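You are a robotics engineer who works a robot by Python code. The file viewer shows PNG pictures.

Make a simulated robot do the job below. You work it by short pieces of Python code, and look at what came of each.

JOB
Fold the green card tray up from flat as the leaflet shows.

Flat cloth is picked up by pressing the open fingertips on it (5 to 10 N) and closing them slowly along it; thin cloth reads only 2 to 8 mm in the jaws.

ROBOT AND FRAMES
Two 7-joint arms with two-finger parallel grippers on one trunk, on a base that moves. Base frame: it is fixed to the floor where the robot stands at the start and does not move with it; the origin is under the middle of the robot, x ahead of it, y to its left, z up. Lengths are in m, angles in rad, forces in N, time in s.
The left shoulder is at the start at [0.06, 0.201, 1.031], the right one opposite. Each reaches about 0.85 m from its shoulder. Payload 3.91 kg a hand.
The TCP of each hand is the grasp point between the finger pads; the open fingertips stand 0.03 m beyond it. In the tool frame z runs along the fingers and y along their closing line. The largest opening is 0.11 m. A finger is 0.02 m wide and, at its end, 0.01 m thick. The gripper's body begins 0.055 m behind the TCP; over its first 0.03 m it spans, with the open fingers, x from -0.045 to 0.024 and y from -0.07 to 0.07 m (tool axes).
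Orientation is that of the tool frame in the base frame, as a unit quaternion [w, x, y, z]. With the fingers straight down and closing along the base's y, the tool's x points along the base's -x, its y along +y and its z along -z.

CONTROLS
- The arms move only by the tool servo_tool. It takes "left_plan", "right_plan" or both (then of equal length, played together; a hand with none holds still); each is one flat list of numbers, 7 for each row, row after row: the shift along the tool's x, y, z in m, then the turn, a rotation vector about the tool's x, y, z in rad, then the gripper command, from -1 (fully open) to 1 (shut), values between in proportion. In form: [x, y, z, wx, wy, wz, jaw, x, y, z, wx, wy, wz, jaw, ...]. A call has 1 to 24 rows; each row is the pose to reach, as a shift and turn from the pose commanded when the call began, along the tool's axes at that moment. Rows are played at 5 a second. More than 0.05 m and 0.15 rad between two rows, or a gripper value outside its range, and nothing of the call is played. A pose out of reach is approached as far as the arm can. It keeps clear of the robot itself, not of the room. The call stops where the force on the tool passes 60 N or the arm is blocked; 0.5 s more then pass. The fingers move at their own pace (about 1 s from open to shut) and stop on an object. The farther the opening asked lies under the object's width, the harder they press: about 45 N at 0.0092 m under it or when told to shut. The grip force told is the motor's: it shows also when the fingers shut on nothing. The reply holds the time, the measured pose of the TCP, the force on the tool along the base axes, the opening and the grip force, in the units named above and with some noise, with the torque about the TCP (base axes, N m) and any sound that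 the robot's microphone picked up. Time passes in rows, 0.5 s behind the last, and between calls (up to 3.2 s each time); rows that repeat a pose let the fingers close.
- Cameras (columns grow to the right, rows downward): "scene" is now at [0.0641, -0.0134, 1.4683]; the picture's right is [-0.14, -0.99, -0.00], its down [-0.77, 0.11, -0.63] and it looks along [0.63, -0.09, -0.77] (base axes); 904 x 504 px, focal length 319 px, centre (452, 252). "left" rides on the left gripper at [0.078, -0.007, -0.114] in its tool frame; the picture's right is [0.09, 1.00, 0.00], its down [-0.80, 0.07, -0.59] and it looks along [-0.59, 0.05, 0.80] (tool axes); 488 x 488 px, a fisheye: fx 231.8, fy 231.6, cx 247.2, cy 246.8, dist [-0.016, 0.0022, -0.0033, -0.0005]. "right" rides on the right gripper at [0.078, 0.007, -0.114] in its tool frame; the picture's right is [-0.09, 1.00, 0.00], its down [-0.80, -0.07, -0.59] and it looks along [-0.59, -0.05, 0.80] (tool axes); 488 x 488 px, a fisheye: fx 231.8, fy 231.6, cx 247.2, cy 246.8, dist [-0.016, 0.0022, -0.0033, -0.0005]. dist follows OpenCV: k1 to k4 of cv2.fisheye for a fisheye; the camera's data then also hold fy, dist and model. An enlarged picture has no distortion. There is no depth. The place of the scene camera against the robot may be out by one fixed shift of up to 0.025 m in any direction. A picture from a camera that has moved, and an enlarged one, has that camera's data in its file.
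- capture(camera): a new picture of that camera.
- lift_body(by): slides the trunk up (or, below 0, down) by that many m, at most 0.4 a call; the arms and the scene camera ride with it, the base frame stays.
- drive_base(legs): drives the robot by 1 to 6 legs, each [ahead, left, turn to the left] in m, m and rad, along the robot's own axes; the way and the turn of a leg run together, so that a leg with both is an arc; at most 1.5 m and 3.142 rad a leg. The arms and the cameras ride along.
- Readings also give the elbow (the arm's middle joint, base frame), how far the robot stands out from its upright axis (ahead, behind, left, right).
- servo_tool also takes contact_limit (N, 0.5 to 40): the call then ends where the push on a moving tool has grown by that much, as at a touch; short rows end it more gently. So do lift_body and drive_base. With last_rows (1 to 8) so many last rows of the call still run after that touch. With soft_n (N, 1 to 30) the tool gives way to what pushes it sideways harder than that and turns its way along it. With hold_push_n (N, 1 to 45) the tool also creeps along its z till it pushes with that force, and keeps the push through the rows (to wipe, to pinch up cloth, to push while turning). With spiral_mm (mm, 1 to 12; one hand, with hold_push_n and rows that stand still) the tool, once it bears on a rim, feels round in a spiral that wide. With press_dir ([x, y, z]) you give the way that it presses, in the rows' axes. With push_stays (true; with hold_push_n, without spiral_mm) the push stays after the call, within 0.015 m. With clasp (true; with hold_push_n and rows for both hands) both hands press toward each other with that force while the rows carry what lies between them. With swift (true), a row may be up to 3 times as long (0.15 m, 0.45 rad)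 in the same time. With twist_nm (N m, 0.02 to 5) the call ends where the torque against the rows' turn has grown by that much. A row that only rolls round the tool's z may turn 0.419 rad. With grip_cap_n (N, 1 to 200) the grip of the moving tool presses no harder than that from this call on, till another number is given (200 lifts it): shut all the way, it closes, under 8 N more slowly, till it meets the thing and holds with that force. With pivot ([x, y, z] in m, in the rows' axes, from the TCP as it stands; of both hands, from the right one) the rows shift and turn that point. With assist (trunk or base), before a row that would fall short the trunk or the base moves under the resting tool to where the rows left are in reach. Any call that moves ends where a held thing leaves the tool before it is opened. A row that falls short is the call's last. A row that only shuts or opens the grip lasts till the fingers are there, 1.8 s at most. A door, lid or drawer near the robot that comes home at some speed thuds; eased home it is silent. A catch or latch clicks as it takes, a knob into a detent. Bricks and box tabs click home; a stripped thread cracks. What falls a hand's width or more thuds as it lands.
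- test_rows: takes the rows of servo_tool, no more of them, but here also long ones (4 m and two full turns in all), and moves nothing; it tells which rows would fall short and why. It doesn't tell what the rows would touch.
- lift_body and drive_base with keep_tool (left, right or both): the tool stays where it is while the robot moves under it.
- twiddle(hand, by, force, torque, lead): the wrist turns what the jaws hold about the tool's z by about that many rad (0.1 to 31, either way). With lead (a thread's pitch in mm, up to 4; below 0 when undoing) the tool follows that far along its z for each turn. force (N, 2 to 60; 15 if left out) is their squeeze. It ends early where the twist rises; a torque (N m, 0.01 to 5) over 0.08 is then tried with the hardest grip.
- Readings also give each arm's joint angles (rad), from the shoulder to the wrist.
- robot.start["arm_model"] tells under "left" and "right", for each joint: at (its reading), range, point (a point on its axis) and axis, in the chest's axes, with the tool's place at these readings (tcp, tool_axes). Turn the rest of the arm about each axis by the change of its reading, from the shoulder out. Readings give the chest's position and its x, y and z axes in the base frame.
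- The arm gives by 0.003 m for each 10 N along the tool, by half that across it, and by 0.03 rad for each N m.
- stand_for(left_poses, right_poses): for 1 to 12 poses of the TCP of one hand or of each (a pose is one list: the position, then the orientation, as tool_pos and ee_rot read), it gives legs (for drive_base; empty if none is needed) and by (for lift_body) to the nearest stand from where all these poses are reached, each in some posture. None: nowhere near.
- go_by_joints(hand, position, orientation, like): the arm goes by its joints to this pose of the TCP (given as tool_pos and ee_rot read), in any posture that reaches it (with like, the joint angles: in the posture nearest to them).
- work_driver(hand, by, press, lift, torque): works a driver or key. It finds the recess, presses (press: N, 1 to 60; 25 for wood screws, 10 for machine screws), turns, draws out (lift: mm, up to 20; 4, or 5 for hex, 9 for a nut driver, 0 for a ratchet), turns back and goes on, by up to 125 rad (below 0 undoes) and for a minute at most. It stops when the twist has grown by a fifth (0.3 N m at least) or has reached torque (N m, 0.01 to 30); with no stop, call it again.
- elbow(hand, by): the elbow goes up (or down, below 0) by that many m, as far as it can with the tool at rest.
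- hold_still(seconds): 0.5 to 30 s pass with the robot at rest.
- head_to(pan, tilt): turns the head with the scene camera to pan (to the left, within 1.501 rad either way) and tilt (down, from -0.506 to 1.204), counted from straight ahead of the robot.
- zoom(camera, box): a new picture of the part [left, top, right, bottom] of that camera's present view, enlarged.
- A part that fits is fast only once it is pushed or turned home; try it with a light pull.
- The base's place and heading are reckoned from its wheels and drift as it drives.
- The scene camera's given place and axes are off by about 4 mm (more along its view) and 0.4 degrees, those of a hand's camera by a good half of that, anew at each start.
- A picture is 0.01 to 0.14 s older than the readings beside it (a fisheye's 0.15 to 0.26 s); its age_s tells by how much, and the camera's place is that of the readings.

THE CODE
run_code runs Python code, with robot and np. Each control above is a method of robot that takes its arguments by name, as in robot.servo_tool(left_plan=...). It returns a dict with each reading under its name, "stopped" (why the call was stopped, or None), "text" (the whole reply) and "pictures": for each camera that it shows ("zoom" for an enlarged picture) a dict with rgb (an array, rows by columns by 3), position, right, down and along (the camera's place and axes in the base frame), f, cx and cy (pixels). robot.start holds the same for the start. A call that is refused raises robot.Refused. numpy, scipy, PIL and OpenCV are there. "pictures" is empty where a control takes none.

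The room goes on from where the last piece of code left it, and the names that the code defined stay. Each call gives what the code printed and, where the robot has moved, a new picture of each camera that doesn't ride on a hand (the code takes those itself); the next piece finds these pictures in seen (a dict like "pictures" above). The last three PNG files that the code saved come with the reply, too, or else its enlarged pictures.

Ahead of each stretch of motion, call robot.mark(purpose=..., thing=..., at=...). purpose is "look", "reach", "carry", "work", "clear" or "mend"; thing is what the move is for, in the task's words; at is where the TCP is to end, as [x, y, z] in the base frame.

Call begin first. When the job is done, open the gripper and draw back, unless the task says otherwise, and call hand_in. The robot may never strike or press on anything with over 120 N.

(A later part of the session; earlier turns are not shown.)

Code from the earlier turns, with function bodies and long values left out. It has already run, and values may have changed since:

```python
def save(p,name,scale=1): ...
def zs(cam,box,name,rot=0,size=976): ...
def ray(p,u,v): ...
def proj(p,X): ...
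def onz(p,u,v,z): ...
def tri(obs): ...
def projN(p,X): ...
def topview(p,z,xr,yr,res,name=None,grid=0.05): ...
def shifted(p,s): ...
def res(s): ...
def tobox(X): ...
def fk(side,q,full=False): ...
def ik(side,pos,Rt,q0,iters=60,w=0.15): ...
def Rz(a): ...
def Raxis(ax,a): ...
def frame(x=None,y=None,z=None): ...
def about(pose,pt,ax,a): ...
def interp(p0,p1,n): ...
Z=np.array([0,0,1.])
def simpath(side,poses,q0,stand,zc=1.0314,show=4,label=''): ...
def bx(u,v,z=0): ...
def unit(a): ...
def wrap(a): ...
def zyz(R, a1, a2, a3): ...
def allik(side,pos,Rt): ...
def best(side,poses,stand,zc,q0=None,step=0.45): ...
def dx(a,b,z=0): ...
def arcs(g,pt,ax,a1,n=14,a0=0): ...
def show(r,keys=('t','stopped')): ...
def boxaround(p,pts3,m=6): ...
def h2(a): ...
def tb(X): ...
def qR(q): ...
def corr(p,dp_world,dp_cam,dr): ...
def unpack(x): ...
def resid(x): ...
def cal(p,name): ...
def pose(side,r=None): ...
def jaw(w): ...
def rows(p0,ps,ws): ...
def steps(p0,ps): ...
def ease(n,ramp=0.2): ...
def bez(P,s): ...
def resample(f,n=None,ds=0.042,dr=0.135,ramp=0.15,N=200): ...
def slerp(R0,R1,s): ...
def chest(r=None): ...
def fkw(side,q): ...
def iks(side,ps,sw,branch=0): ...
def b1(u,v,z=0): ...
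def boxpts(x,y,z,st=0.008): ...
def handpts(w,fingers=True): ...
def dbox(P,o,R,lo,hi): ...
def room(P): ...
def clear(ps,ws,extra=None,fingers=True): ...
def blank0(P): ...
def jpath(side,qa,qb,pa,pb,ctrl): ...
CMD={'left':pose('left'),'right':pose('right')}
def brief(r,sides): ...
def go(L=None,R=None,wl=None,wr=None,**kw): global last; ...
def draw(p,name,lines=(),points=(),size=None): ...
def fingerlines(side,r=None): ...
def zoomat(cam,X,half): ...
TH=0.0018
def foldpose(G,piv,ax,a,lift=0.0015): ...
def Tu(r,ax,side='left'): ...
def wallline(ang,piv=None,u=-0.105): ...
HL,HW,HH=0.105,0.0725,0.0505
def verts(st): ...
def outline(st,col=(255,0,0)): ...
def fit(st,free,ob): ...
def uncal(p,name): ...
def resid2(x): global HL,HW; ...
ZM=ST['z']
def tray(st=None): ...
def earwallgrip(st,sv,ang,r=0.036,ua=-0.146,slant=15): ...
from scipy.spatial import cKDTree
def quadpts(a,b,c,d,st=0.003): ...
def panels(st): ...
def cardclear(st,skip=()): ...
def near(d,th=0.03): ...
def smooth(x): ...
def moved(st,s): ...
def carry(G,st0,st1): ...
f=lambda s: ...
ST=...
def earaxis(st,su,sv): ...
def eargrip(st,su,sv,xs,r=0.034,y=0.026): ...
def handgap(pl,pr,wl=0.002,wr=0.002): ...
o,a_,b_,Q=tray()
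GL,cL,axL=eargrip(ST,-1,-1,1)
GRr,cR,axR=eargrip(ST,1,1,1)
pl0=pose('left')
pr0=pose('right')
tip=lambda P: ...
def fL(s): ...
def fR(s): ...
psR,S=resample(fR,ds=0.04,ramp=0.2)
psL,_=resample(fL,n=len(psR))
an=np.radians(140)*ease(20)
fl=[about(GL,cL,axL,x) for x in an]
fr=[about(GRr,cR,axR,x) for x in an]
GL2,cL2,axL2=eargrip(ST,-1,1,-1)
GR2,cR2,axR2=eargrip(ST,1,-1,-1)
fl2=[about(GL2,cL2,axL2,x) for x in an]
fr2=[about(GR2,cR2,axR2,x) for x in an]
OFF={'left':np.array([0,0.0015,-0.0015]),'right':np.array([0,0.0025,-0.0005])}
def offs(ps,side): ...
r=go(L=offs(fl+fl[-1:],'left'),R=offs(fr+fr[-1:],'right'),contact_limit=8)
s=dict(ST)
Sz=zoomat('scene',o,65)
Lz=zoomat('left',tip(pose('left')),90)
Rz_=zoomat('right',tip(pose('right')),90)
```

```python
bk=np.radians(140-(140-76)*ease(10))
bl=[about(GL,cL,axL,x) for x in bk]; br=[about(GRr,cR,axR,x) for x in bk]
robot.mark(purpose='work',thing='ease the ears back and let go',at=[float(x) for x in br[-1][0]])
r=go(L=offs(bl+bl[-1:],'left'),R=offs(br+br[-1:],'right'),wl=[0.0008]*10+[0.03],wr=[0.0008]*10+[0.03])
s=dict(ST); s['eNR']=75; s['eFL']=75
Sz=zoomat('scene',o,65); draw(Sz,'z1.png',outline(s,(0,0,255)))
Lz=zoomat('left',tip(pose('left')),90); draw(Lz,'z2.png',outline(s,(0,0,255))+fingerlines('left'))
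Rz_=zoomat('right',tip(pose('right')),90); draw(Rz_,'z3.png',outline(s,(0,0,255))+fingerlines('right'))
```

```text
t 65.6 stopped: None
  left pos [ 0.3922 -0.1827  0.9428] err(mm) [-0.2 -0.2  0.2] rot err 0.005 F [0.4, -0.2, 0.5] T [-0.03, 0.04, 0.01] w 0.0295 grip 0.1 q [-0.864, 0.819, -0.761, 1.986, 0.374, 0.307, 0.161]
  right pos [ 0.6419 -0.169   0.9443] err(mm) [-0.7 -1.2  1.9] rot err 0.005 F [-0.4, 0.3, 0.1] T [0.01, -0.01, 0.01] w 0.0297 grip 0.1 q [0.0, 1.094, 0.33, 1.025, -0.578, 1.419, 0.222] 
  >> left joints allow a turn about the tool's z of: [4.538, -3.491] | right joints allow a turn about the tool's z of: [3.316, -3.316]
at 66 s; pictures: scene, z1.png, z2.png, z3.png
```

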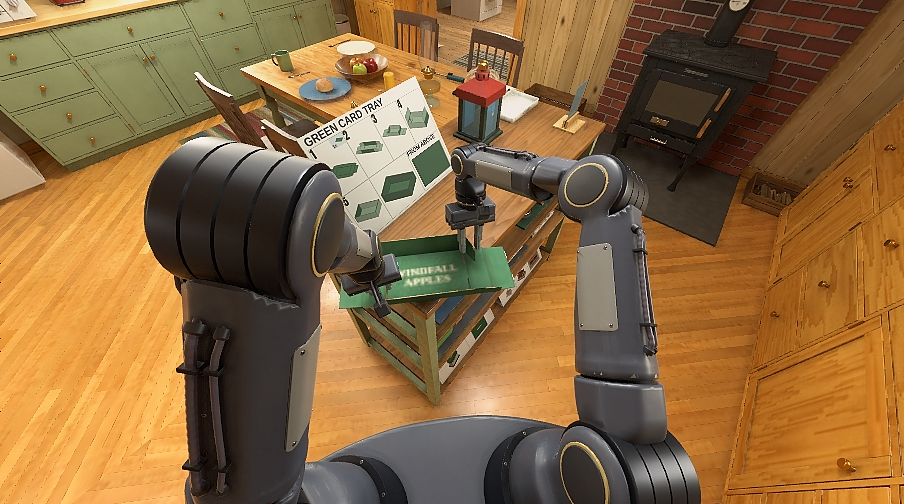

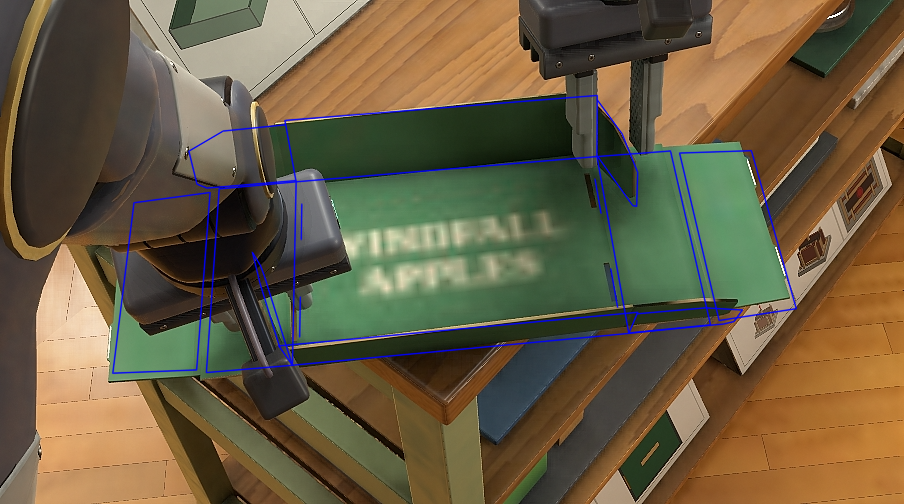

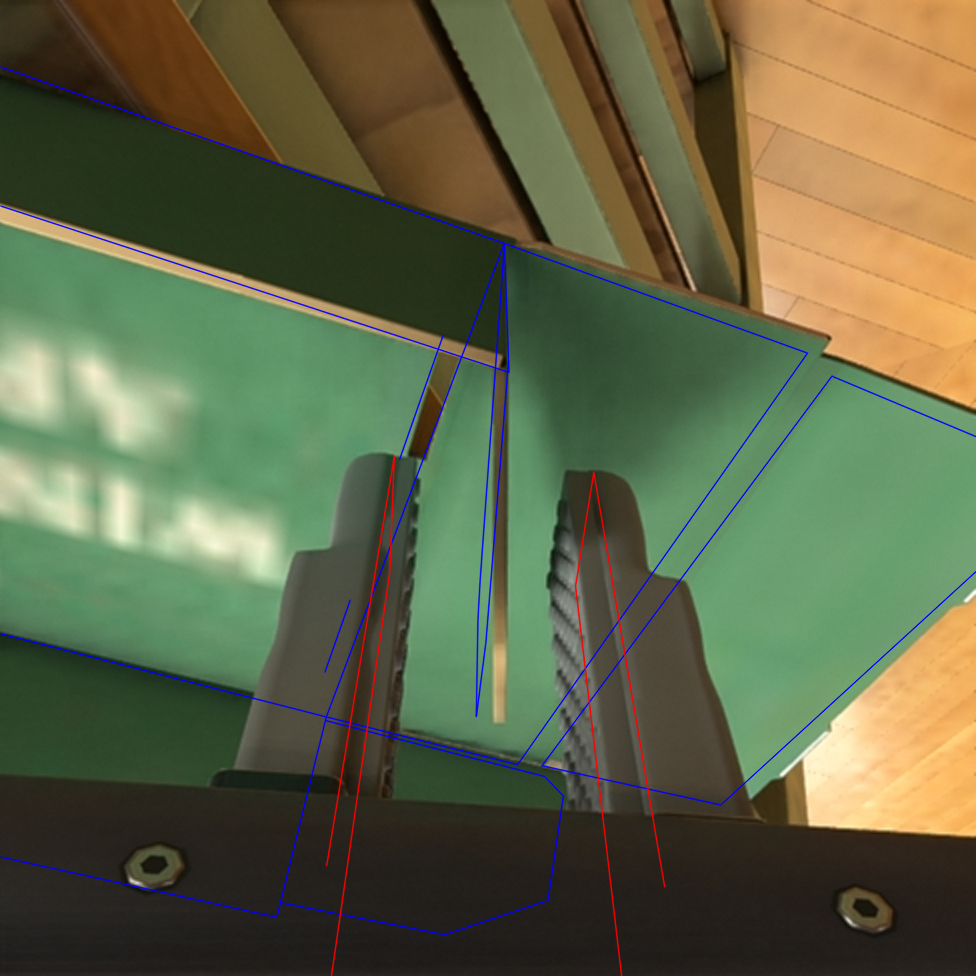

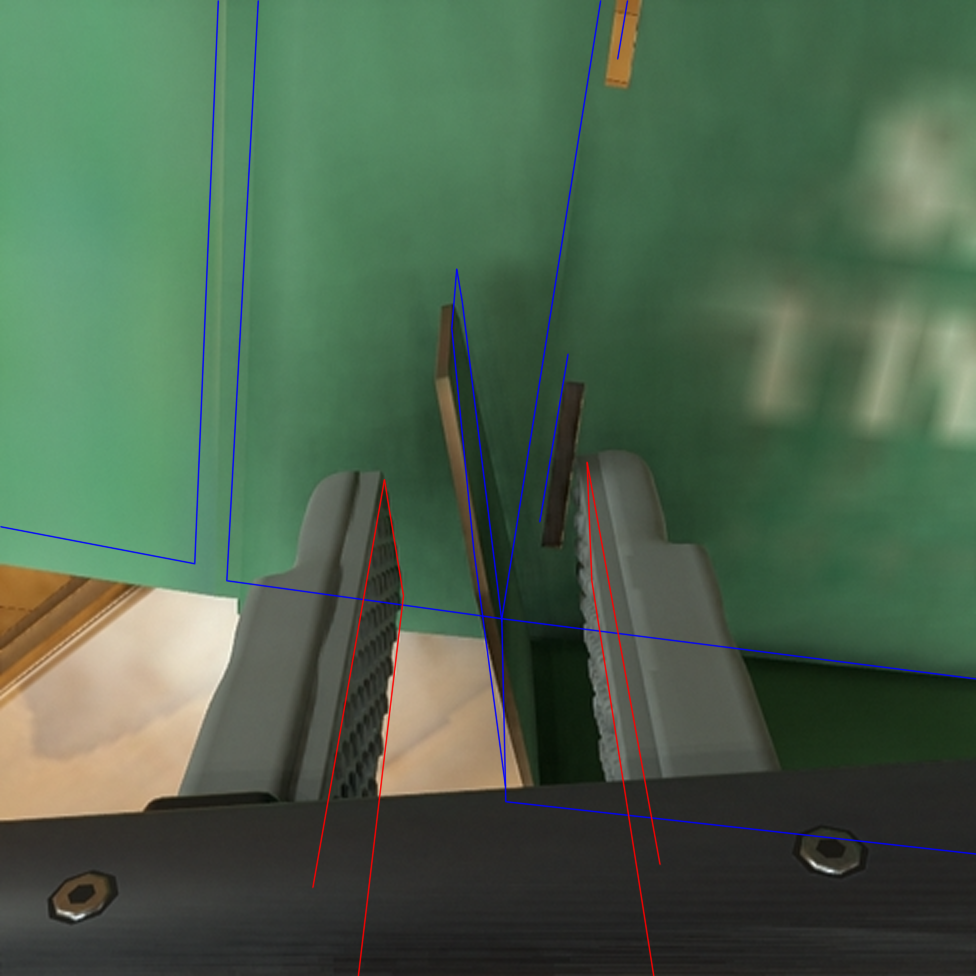

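```python
ST.update(eNR=73,eFL=72)
ST=fit(ST,['x','y','yaw','eFL','wR'],[(Sz,dict(fFR=(787,299),fFL=(739,142),fNR=(108,380),sFR0=(612,298),sFR1=(607,263),sFL1=(593,208),wFR=(631,305))),(Lz,dict(bNR=(510,242),wNR=(504,360),sNR0=(449,352))),(Rz_,dict(sFL0=(552,546),sFL1=(575,383),sFR1=(617,87),eFL3=(447,376)))])
o,a_,b_,Q=tray()
draw(Sz,'z1.png',outline(ST,(0,0,255)))
GL2,cL2,axL2=eargrip(ST,-1,1,-1,r=0.034); GR2,cR2,axR2=eargrip(ST,1,-1,-1,r=0.034)
pl0=CMD['left']; pr0=CMD['right']
def hop(p0,G,h=0.075):
    return lambda s:(bez([p0[0],p0[0]-h*0.7*p0[1][:,2],p0[0]*0.8+0.2*G[0]+h*Z*0.8,G[0]*0.8+0.2*p0[0]+h*Z*0.8,G[0]-h*0.7*G[1][:,2],G[0]],s),slerp(p0[1],G[1],smooth((s-0.08)/0.84)))
psL,S=resample(hop(pl0,offs([GL2],'left')[0]),ds=0.018,dr=0.14); psR,_=resample(hop(pr0,offs([GR2],'right')[0]),n=len(psL),ds=0.018,dr=0.14)
print(len(psL),steps(pl0,psL),steps(pr0,psR)); print(near(clear(psL,0.03,cardclear(ST)),0.025)); print(near(clear(psR,0.03,cardclear(ST)),0.025))
print('gap',min(handgap(x,y) for x,y in zip(psL,psR)))
fl2=[about(GL2,cL2,axL2,x) for x in an]; fr2=[about(GR2,cR2,axR2,x) for x in an]
print(near(clear(fl2,0.002,cardclear(ST,['eNL'])),0.025),near(clear(fr2,0.002,cardclear(ST,['eFR'])),0.025))
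for x in (40,55,70,85,100):
    s=dict(ST); s['eNL']=x; s['eFR']=x; P=panels(s); print(x,round(cKDTree(P['eNL']).query(P['eNR'])[0].min(),4),end='; ')
```

```text
{'x': 0.5164, 'y': -0.1717, 'yaw': -21.6387, 'eFL': 71.9857, 'wR': 71.848} rms mm 1.23 [ 2.3 -0.6  1.8  0.2  0.9 -1.5  0.7  1.8 -1.2 -0.5  0.7 -0.2  2.   0.2
  0.4  0.2  1.5  1.   0.7 -2.6  1.3  0.8  1.6  0.4  1.6  1.5  0.1  0.4]
18 (np.float64(0.016925152643088023), 0.141190482429683) (np.float64(0.01687479914206445), 0.14113061095657822)
{'table': (0.0199, 17), 'leaf': (0.0126, 17), 'wL': (0.0244, 14), 'eNL': (0.011, 14), 'eNR': (0.0103, 1)}
{'eFL': (0.0136, 1), 'wR': (0.0227, 14), 'eFR': (0.0095, 14)}
gap 0.1029909568615798
{'leaf': (0.0146, 0), 'wL': (0.0046, 19)} {'wR': (0.0046, 19)}
40 0.0562; 55 0.0396; 70 0.0273; 85 0.027; 100 0.0391;
at 66 s; pictures: z1.png
```

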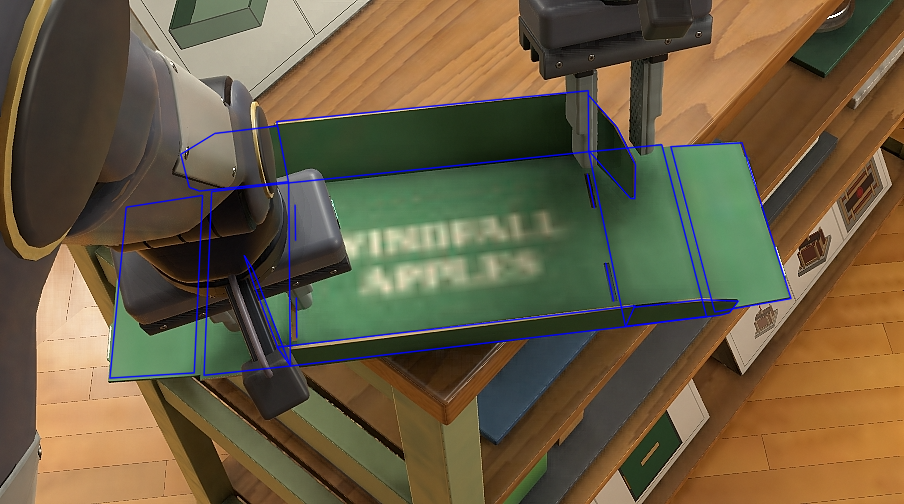

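```python
def eargrip(st,su,sv,xs,r=0.034,y=0.026,slant=0):
    o,a,b,Q=tray(st); c,er,ax=earaxis(st,su,sv); s=np.radians(slant); R=frame(x=xs*a,z=-er*np.cos(s)+su*a*np.sin(s))
    return (c+su*a*r+er*y-0.03*R[:,2],R),c,ax
GL2,cL2,axL2=eargrip(ST,-1,1,-1,r=0.038,y=0.028,slant=10)
psL,S=resample(hop(pl0,offs([GL2],'left')[0],0.085),ds=0.02,dr=0.14); psR,_=resample(hop(pr0,offs([GR2],'right')[0],0.085),n=len(psL),ds=0.02,dr=0.14)
print(len(psL),steps(pl0,psL),steps(pr0,psR)); cl=near(clear(psL,0.03,cardclear(ST)),0.03); print(cl); print(near(clear(psR,0.03,cardclear(ST)),0.025))
fl2=[about(GL2,cL2,axL2,x) for x in an]; print(near(clear(fl2,0.002,cardclear(ST,['eNL'])),0.03),min(handgap(x,y) for x,y in zip(fl2,fr2)))
t=robot.test_rows(left_plan=rows(pl0,psL[2::3]+[GL2]+fl2[3::4],0.03),right_plan=rows(pr0,psR[2::3]+[GR2]+fr2[3::4],0.03))['text']; print(t)
if t.startswith('every') and min(v[0] for v in cl.values())>0.008:
    robot.mark(purpose='reach',thing='corner ears of the tray (far left and near right)',at=[float(x) for x in GL2[0]])
    r=go(L=psL,R=psR,wl=0.03,wr=0.03)
    Sz=zoomat('scene',o,65); draw(Sz,'z1.png',outline(ST,(0,0,255))+fingerlines('left')+fingerlines('right'))
    Lz=zoomat('left',tip(pose('left')),80); draw(Lz,'z2.png',outline(ST,(0,0,255))+fingerlines('left'))
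    Rz_=zoomat('right',tip(pose('right')),80); draw(Rz_,'z3.png',outline(ST,(0,0,255))+fingerlines('right'))
```

```text
18 (np.float64(0.01921755306546887), 0.1445679444892108) (np.float64(0.018807723708470624), 0.1414926118749344)
{'table': (0.0202, 17), 'leaf': (0.0209, 17), 'wL': (0.0256, 14), 'eNL': (0.0133, 17), 'wR': (0.0285, 0), 'eNR': (0.0105, 1), 'nN': (0.0276, 17)}
{'eFL': (0.0139, 0), 'wR': (0.0241, 14), 'eFR': (0.0097, 15)}
{'table': (0.0253, 0), 'leaf': (0.0224, 1), 'base': (0.0278, 19), 'wL': (0.0044, 19), 'nN': (0.0263, 0)} 0.10002935517793572
every row is in reach
t 69.7 stopped: None
  left pos [ 0.4213 -0.0407  0.9356] err(mm) [ 0.6 -0.5  0.4] rot err 0.007 F [-0.2, 1.5, 0.2] T [0.01, 0.0, 0.01] w 0.0295 grip 0.0 q [-0.297, 1.258, -0.353, 0.745, -0.14, 1.487, -1.379]
  right pos [ 0.6124 -0.3031  0.9339] err(mm) [0.6 0.2 0.5] rot err 0.004 F [-0.3, -0.4, -0.1] T [0.0, -0.01, 0.0] w 0.0297 grip 0.1 q [-0.546, 0.632, -0.424, 2.129, -0.733, 0.23, 2.435] 
  >> left joints allow a turn about the tool's z of: [1.745, -4.712] | right joints allow a turn about the tool's z of: [2.443, -5.934]
at 70 s; pictures: scene, z1.png, z2.png, z3.png
```

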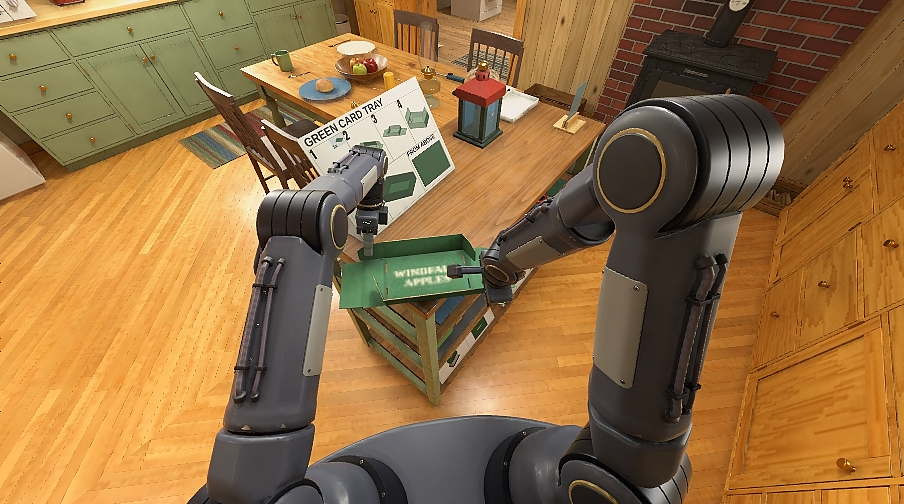

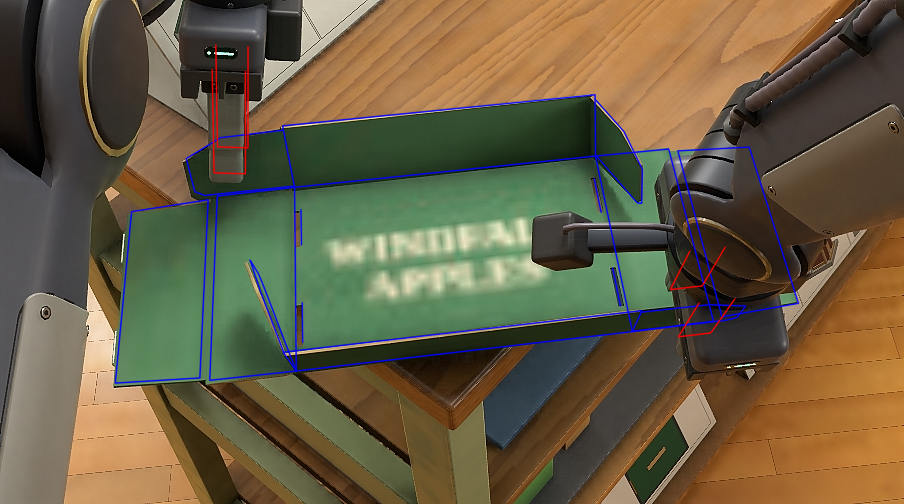

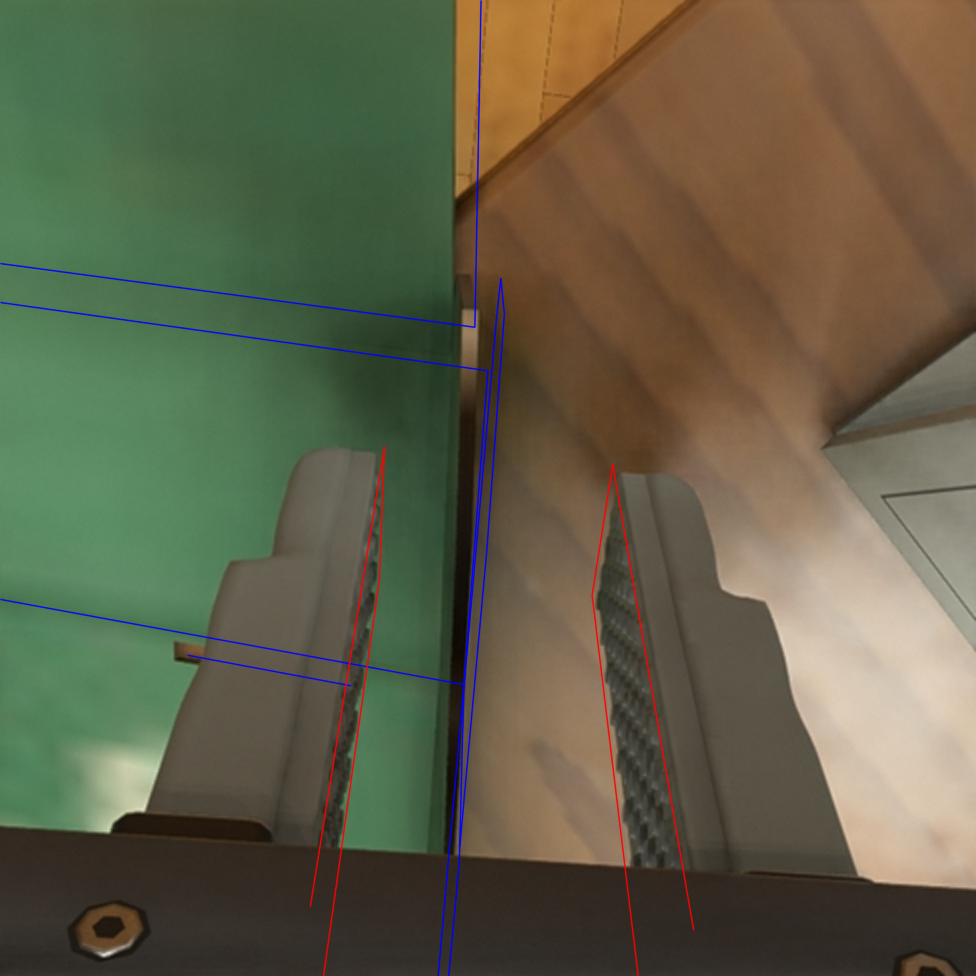

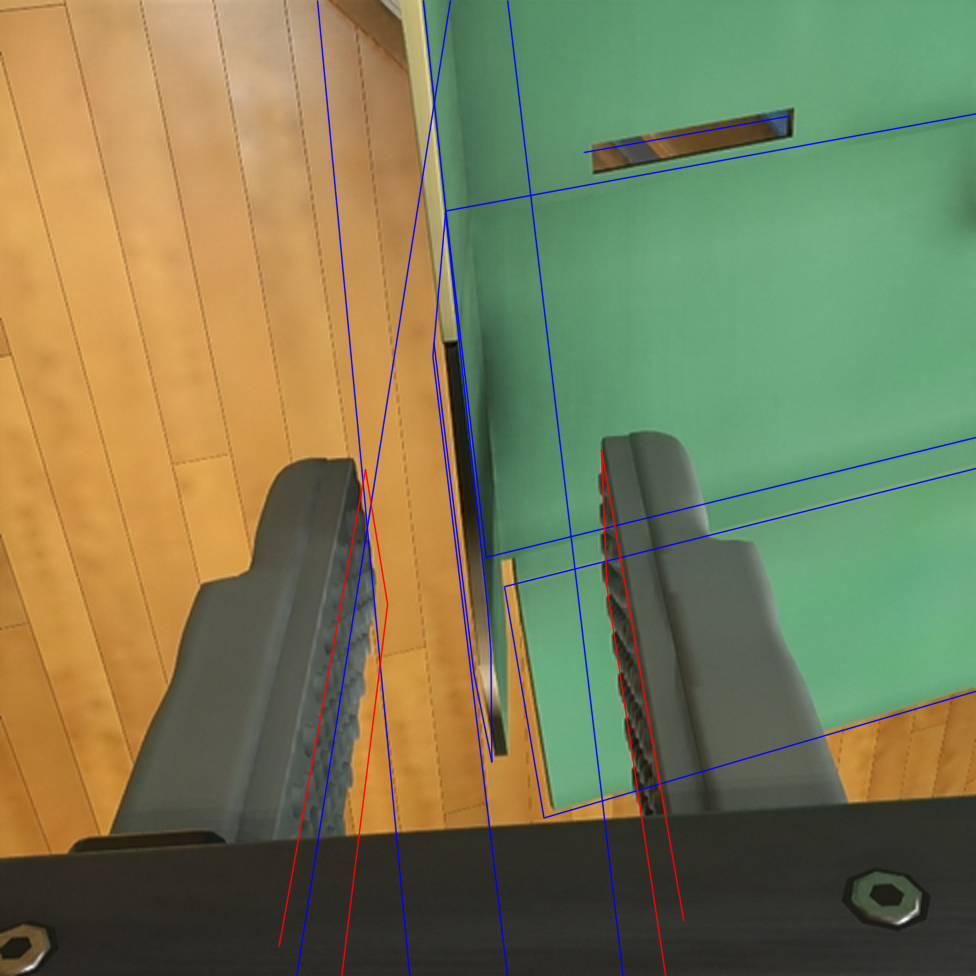

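```python
OFF={'left':np.array([0,0.0,-0.0005])-0.002*b_,'right':np.array([0,0.002,-0.0005])}
cL3=cL2-0.0009*b_-0.0005*a_; cR3=cR2+0.0009*b_+0.001*a_
fl2=[about(GL2,cL3,axL2,x) for x in an]; fr2=[about(GR2,cR3,axR2,x) for x in an]
robot.mark(purpose='work',thing='fold the far left and near right ears in',at=[float(x) for x in fl2[-1][0]])
r=go(L=offs([GL2]*2,'left'),R=offs([GR2]*2,'right'),wl=0.0008,wr=0.0008)
if max(r['left_width'],r['right_width'])>0.004: r=go(L=offs([GL2],'left'),R=offs([GR2],'right'))
r=go(L=offs(fl2,'left'),R=offs(fr2,'right'),contact_limit=10)
if r['stopped'] is None:
    bk=np.radians(140-(140-73)*ease(10))
    bl=[about(GL2,cL3,axL2,x) for x in bk]; br=[about(GR2,cR3,axR2,x) for x in bk]
    robot.mark(purpose='work',thing='ease the ears back and let go',at=[float(x) for x in bl[-1][0]])
    r=go(L=offs(bl+bl[-1:],'left'),R=offs(br+br[-1:],'right'),wl=[0.0008]*9+[0.03]*2,wr=[0.0008]*9+[0.03]*2)
ST['eNL']=73; ST['eFR']=73
Sz=zoomat('scene',o,65); draw(Sz,'z1.png',outline(ST,(0,0,255)))
Lz=zoomat('left',tip(pose('left')),110); draw(Lz,'z2.png',outline(ST,(0,0,255))+fingerlines('left'))
Rz_=zoomat('right',tip(pose('right')),110); draw(Rz_,'z3.png',outline(ST,(0,0,255))+fingerlines('right'))
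```

```text
t 70.8 stopped: None
  left pos [ 0.4196 -0.044   0.9368] err(mm) [-0.4 -0.5  0.6] rot err 0.010 F [0.1, -1.0, -0.8] T [0.02, 0.07, -0.04] w 0.0005 grip 45.0 q [-0.304, 1.246, -0.353, 0.773, -0.145, 1.475, -1.384]
  right pos [ 0.6118 -0.3037  0.9345] err(mm) [0.  0.1 1.1] rot err 0.002 F [0.5, 2.2, 0.5] T [0.09, 0.04, 0.01] w 0.0008 grip 45.1 q [-0.543, 0.628, -0.421, 2.129, -0.731, 0.23, 2.433] 
  >> left joints allow a turn about the tool's z of: [1.745, -4.712] | right joints allow a turn about the tool's z of: [2.443, -5.934]
t 75.3 stopped: None
  left pos [ 0.4648 -0.0852  0.9415] err(mm) [ 0.4 -0.7  0.1] rot err 0.008 F [2.3, -0.2, 2.2] T [-0.18, -0.26, 0.05] w 0.0005 grip 44.6 q [-0.394, 1.285, -0.654, 0.784, 0.456, 1.56, 0.913]
  right pos [ 0.5652 -0.2636  0.9425] err(mm) [-0.9 -1.2  2. ] rot err 0.005 F [-1.3, 1.4, -0.2] T [0.12, 0.05, 0.02] w 0.0008 grip 44.6 q [-0.183, 0.681, 0.202, 2.004, -1.194, 0.593, 0.456] 
  >> left joints allow a turn about the tool's z of: [4.189, -2.269] | right joints allow a turn about the tool's z of: [4.538, -3.491]
t 78.0 stopped: None
  left pos [ 0.4299 -0.0797  0.9443] err(mm) [0.8 0.4 0.8] rot err 0.002 F [0.4, -0.4, -0.9] T [-0.04, 0.01, 0.01] w 0.0295 grip 0.1 q [-0.354, 1.276, -0.538, 0.761, 0.169, 1.625, -0.199]
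  right pos [ 0.6014 -0.2678  0.9444] err(mm) [-0.7 -0.7  1. ] rot err 0.003 F [-0.4, 0.4, -0.7] T [0.01, -0.01, -0.02] w 0.0296 grip 0.0 q [-0.274, 0.63, -0.028, 2.004, -1.0, 0.468, 1.388] 
  >> left joints allow a turn about the tool's z of: [2.967, -3.491] | right joints allow a turn about the tool's z of: [3.491, -4.538]
at 78 s; pictures: scene, z1.png, z2.png, z3.png
```

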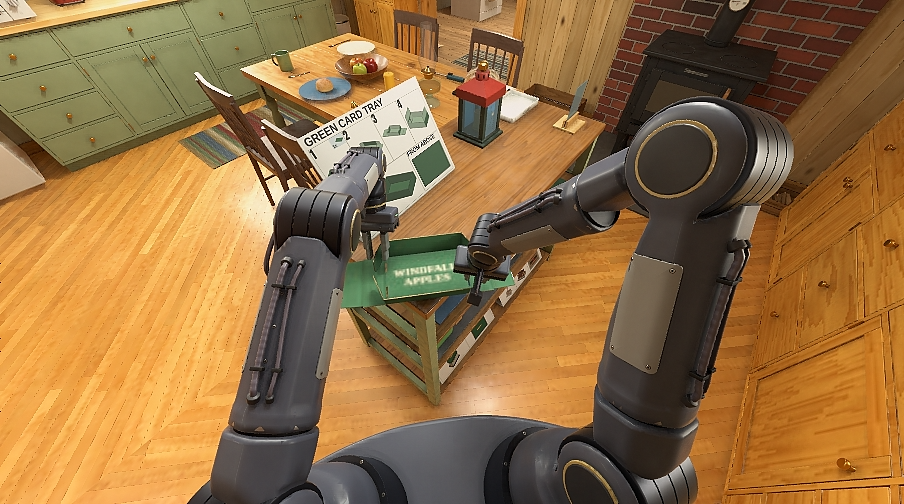

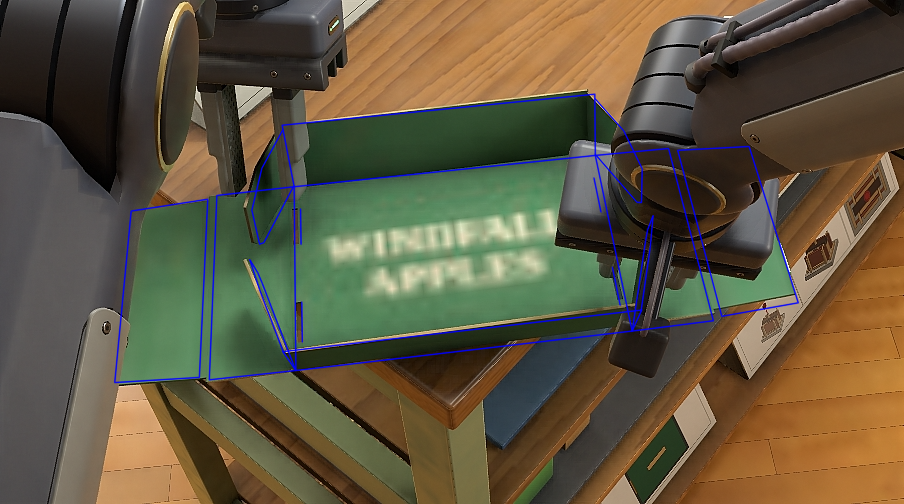

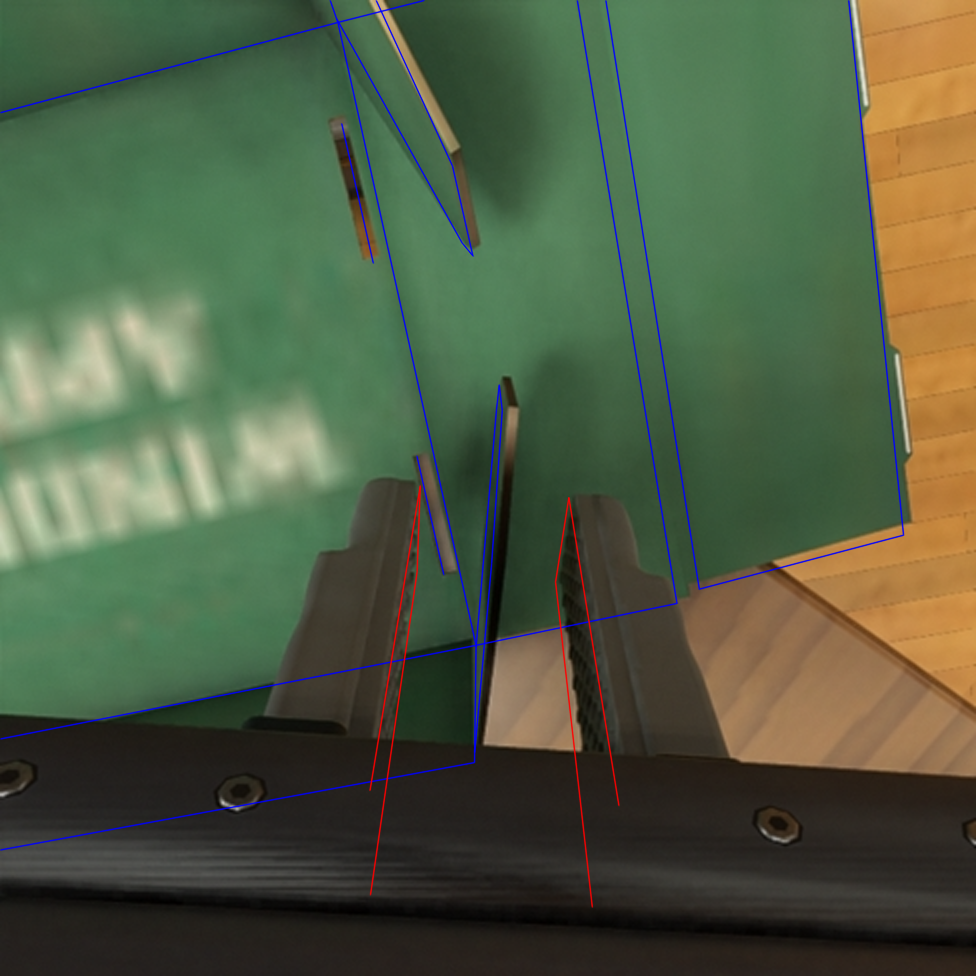

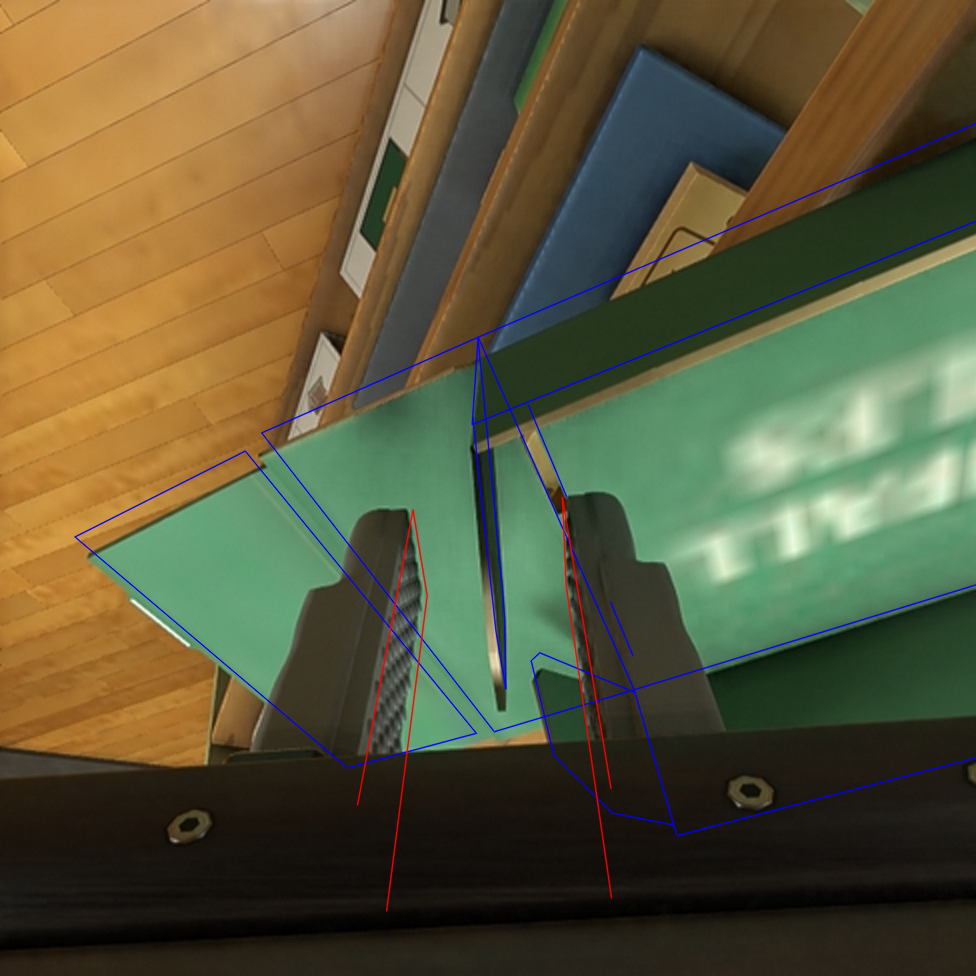

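```python
ST=fit(ST,['x','y','yaw','eNL','eNR','wR','wL'],[(Sz,dict(fFR=(794,299),fNL=(130,211),sNR0=(299,341),sNR1=(299,303),wFL=(588,91),wNR=(285,353),bNR=(296,370))),(Lz,dict(fNL=(910,521),sNL0=(451,573),sNL1=(421,455),sNR1=(369,259),sNR0=(337,119),eNL3=(513,407),eNR3=(455,152))),(Rz_,dict(fFR=(88,555),wFR=(474,447),bFR=(477,362)))])
o,a_,b_,Q=tray()
def tt(X): return (X-o)@Q
for nm,p,px in (('notchL',Lz,(690,596)),('tipL',Lz,(910,521)),('tab',Lz,(911,452)),('slot in',Lz,(414,457)),('slot out',Lz,(428,453)),('notchR',Rz_,(260,456)),('crease2R',Rz_,(338,582)),('tipR',Rz_,(88,555))): print(nm,tt(onz(p,*h2(px),ZM+0.0009)))
Lz2=zoomat('left',o-0.155*a_+0.03*b_,45); draw(Lz2,'z2.png',outline(ST,(0,0,255)))
```

```text
{'x': 0.5163, 'y': -0.17, 'yaw': -20.6065, 'eNL': 71.9933, 'eNR': 72.2784, 'wR': 71.3177, 'wL': 76.1885} rms mm 1.00 [ 1.4 -2.4 -1.7  1.7  2.   0.7  1.1 -0.8  1.4 -0.6 -0.6 -0.4  0.2  0.2
  0.   0.7 -0.4 -0.3 -0.1 -0.4  1.1  0.5  0.7  0.7  0.  -0.1  0.2  0.4
  0.4 -1.  -0.  -1.1  0.9 -2.2]
notchL [-0.1575  0.0715  0.0009]
tipL [-0.2123  0.0648  0.0009]
tab [-0.2144  0.0486  0.0009]
slot in [-0.0983  0.023   0.0009]
slot out [-0.1019  0.0228  0.0009]
notchR [ 0.159  -0.0713  0.0009]
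crease2R [ 0.1653 -0.0275  0.0009]
tipR [ 0.2132 -0.0655  0.0009]
at 78 s; pictures: z2.png
```

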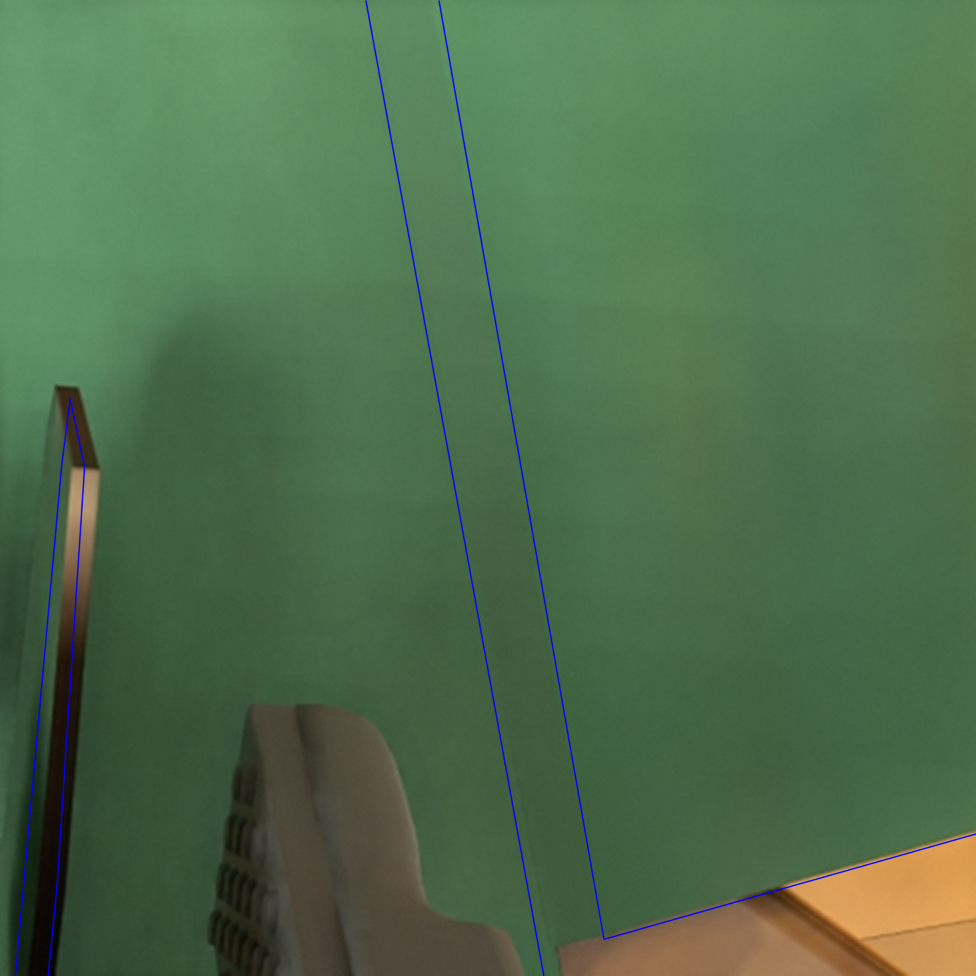

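```python
HE=0.105; LW,LS,LF=0.0525,0.0057,0.0495
def endframe(st,su,boff=0):
    o,a,b,Q=tray(st); return o+su*HE*a+0.0009*Z+boff*b,-su*a,b
def endpose(st,su,I,al,w,boff=0):
    # I: pad-side tip corner of the inner finger in (s,z); al: lean of the tool outward
    c,si,b=endframe(st,su,boff); al=np.radians(al); cl=np.array([np.cos(al),np.sin(al)]); t=np.array([np.sin(al),-np.cos(al)])
    T=np.array(I)-cl*w/2-0.0295*t; return (c+T[0]*si+T[1]*Z,frame(x=-b,z=t[0]*si+t[1]*Z))
def chain(th,ph,r):
    D=lambda x:np.array([-np.cos(np.radians(x)),np.sin(np.radians(x))]); P=LW*D(th)+LS*D(th+ph/2); x=np.radians(th+ph)
    return P+r*D(th+ph)+TH*np.array([-np.sin(x),-np.cos(x)])
def Iback(th,ph,r,al): return chain(th,ph,r)-0.0095*np.array([np.cos(np.radians(al)),np.sin(np.radians(al))])
W5=0.034
def Iout(al,oz,w=W5,s0=-0.0025): return np.array([s0,oz])+w*np.array([np.cos(np.radians(al)),np.sin(np.radians(al))])
K1=[(Iback(th,ph,r,al),al,th,ph) for th,ph,r,al in ((0,0,0.034,85),(12,6,0.033,77),(25,11,0.031,68),(40,17,0.028,58),(55,23,0.026,50),(70,30,0.024,44),(84,38,0.023,40))]
K2=[(np.array([0.0135,0.0695]),39,88,55)]+[(Iout(al,oz),al,89,ph) for al,oz,ph in ((37,0.044,72),(28,0.040,93),(20,0.034,114),(12,0.027,132),(3,0.02,143))]
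for k in K1+K2: print(np.round(k[0],4),k[1:])
from scipy.interpolate import PchipInterpolator
def keypath(st,su,K,boff=0,w=W5):
    X=np.array([[*k[0],k[1]] for k in K]); d=np.r_[0,np.cumsum(np.hypot(np.linalg.norm(np.diff(X[:,:2],axis=0),axis=1),np.diff(X[:,2])*0.0005))]; F=PchipInterpolator(d/d[-1],X)
    return lambda s:endpose(st,su,F(s)[:2],F(s)[2],w,boff)
def endpinch(st,su,th,rho=0.041):
    c,si,b=endframe(st,su); t=np.radians(th); e=-si*np.cos(t)+Z*np.sin(t); n=-si*np.sin(t)-Z*np.cos(t)
    return (c+e*(rho+0.0295)+n*0.0009,frame(x=-b,z=-e))
pl0=pose('left'); pr0=pose('right'); CMD['left']=pl0; CMD['right']=pr0
GA=endpose(ST,-1,K1[0][0]+np.array([0,-0.008]),85,W5); GB=endpinch(ST,1,0)
def tipbez(p0,G,ctrl,a0=0.1,a1=0.8):
    def f(s):
        R=slerp(p0[1],G[1],smooth((s-a0)/(a1-a0))); return (bez([tip(p0),*ctrl,tip(G)],s)-0.03*R[:,2],R)
    return f
def tr(a,b,z): return o+a*a_+b*b_+z*Z
fA=tipbez(pl0,GA,[tip(pl0)-0.075*pl0[1][:,2],tr(-0.2,0.0,0.10),tr(-0.28,0,0.06),tr(-0.275,0,-0.04),tr(-0.24,0,-0.038)],0.08,0.85)
fB=tipbez(pr0,GB,[tip(pr0)-0.075*pr0[1][:,2],tr(0.2,-0.03,0.11),tr(0.29,0,0.05),tr(0.28,0,-0.012),tr(0.22,0,-0.002)],0.08,0.7)
psB,S=resample(fB,ds=0.022); psA,_=resample(fA,n=len(psB),ds=0.022)
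print(len(psB),steps(pl0,psA),steps(pr0,psB)); print(near(clear(psA,W5,cardclear(ST)),0.03)); print(near(clear(psB,W5,cardclear(ST)),0.03))
up=[endpinch(ST,1,t) for t in 88*ease(13)]
sw1,_=resample(keypath(ST,-1,K1),ds=0.012); sw2,_=resample(keypath(ST,-1,K1[-1:]+K2),ds=0.008)
print(len(sw1),len(sw2),near(clear(sw1+sw2,W5),0.04),near(clear(up,0.002),0.04),min(handgap(x,up[-1],W5) for x in sw1+sw2))
print(robot.test_rows(left_plan=rows(pl0,psA[2::3]+[GA]+sw1[2::3]+sw2[2::3],W5))['text'])
print(robot.test_rows(right_plan=rows(pr0,psB[2::3]+[GB]+up[2::3]+up[-1:],W5))['text'])
```

```text
[-0.093  -0.0113] (85, 0, 0)
[-0.0909  0.0116] (77, 12, 6)
[-0.0822  0.033 ] (68, 25, 11)
[-0.0658  0.0525] (58, 40, 17)
[-0.0457  0.066 ] (50, 55, 23)
[-0.0229  0.0724] (44, 70, 30)
[-0.0008  0.0721] (40, 84, 38)
[0.0135 0.0695] (39, 88, 55)
[0.0247 0.0645] (37, 89, 72)
[0.0275 0.056 ] (28, 89, 93)
[0.0294 0.0456] (20, 89, 114)
[0.0308 0.0341] (12, 89, 132)
[0.0315 0.0218] (3, 89, 143)
20 (np.float64(0.019960194437996664), 0.12260987874688378) (np.float64(0.022990917440908885), 0.1412149536424697)
{'wL': (0.029, 0), 'eNL': (0.0152, 2), 'fN': (0.0068, 19)}
{'table': (0.0167, 19), 'eFL': (0.0211, 19), 'wR': (0.0261, 0), 'eFR': (0.0129, 1), 'nF': (0.0168, 18), 'fF': (0.0149, 19)}
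15 9 {'table': (0.0219, 23)} {'table': (0.0169, 0)} 0.06626458329078323
every row is in reach
every row is in reach
at 78 s; pictures: scene
```

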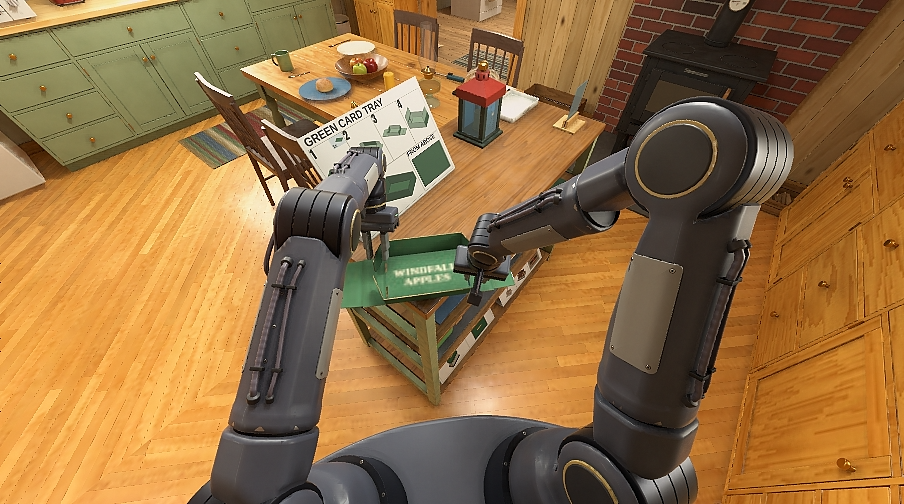

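```python
cc=cardclear(ST)
dA=[min(cc(handpts(W5)@R.T+p).values()) for p,R in psA]; dB=[min(cc(handpts(W5)@R.T+p).values()) for p,R in psB]
print(np.round(dA,3),np.round(dB,3))
assert min(dA[:-2])>0.009 and min(dB)>0.009
robot.mark(purpose='reach',thing='end walls of the tray',at=[float(x) for x in GB[0]])
r=go(L=psA,R=psB,wl=W5,wr=W5)
Sz=zoomat('scene',o,75); draw(Sz,'z1.png',outline(ST,(0,0,255))+fingerlines('left')+fingerlines('right'))
Lz=zoomat('left',tip(pose('left')),80); draw(Lz,'z2.png',fingerlines('left'))
Rz_=zoomat('right',tip(pose('right')),80); draw(Rz_,'z3.png',fingerlines('right'))
```

```text
[0.015 0.016 0.015 0.022 0.03  0.041 0.051 0.054 0.047 0.043 0.04  0.038
 0.038 0.036 0.032 0.028 0.018 0.009 0.008 0.007] [0.016 0.013 0.017 0.027 0.039 0.051 0.062 0.055 0.049 0.045 0.041 0.038
 0.036 0.032 0.021 0.016 0.016 0.016 0.017 0.015]
Traceback (most recent call last):
  File "code47", line 5, in <module>
    assert min(dA[:-2])>0.009 and min(dB)>0.009
           ^^^^^^^^^^^^^^^^^^^^^^^^^^^^^^^^^^^^
AssertionError
at 78 s; pictures: none, as the robot has not moved
```

```python
robot.mark(purpose='reach',thing='end walls of the tray',at=[float(x) for x in GB[0]])
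r=go(L=psA,R=psB,wl=W5,wr=W5)
Sz=zoomat('scene',o,75); draw(Sz,'z1.png',outline(ST,(0,0,255))+fingerlines('left')+fingerlines('right'))
Lz=zoomat('left',tip(pose('left')),80); draw(Lz,'z2.png',fingerlines('left'))
Rz_=zoomat('right',tip(pose('right')),80); draw(Rz_,'z3.png',fingerlines('right'))
```

```text
t 82.6 stopped: None
  left pos [ 0.3012 -0.0902  0.8476] err(mm) [-0.8 -0.8 -0.4] rot err 0.007 F [0.0, -0.6, 0.1] T [0.0, -0.01, -0.04] w 0.0338 grip 0.1 q [0.555, 1.339, -0.049, 1.045, 0.916, 1.614, -0.977]
  right pos [ 0.6814 -0.2324  0.8802] err(mm) [ 0.8 -0.7 -0.5] rot err 0.004 F [0.8, -0.1, 0.1] T [-0.02, -0.03, 0.0] w 0.0336 grip 0.1 q [0.916, 1.541, 0.932, 1.089, 0.075, 1.365, -0.497] 
  >> left joints allow a turn about the tool's z of: [2.793, -4.014] | right joints allow a turn about the tool's z of: [3.84, -2.967]
at 83 s; pictures: scene, z1.png, z2.png, z3.png
```

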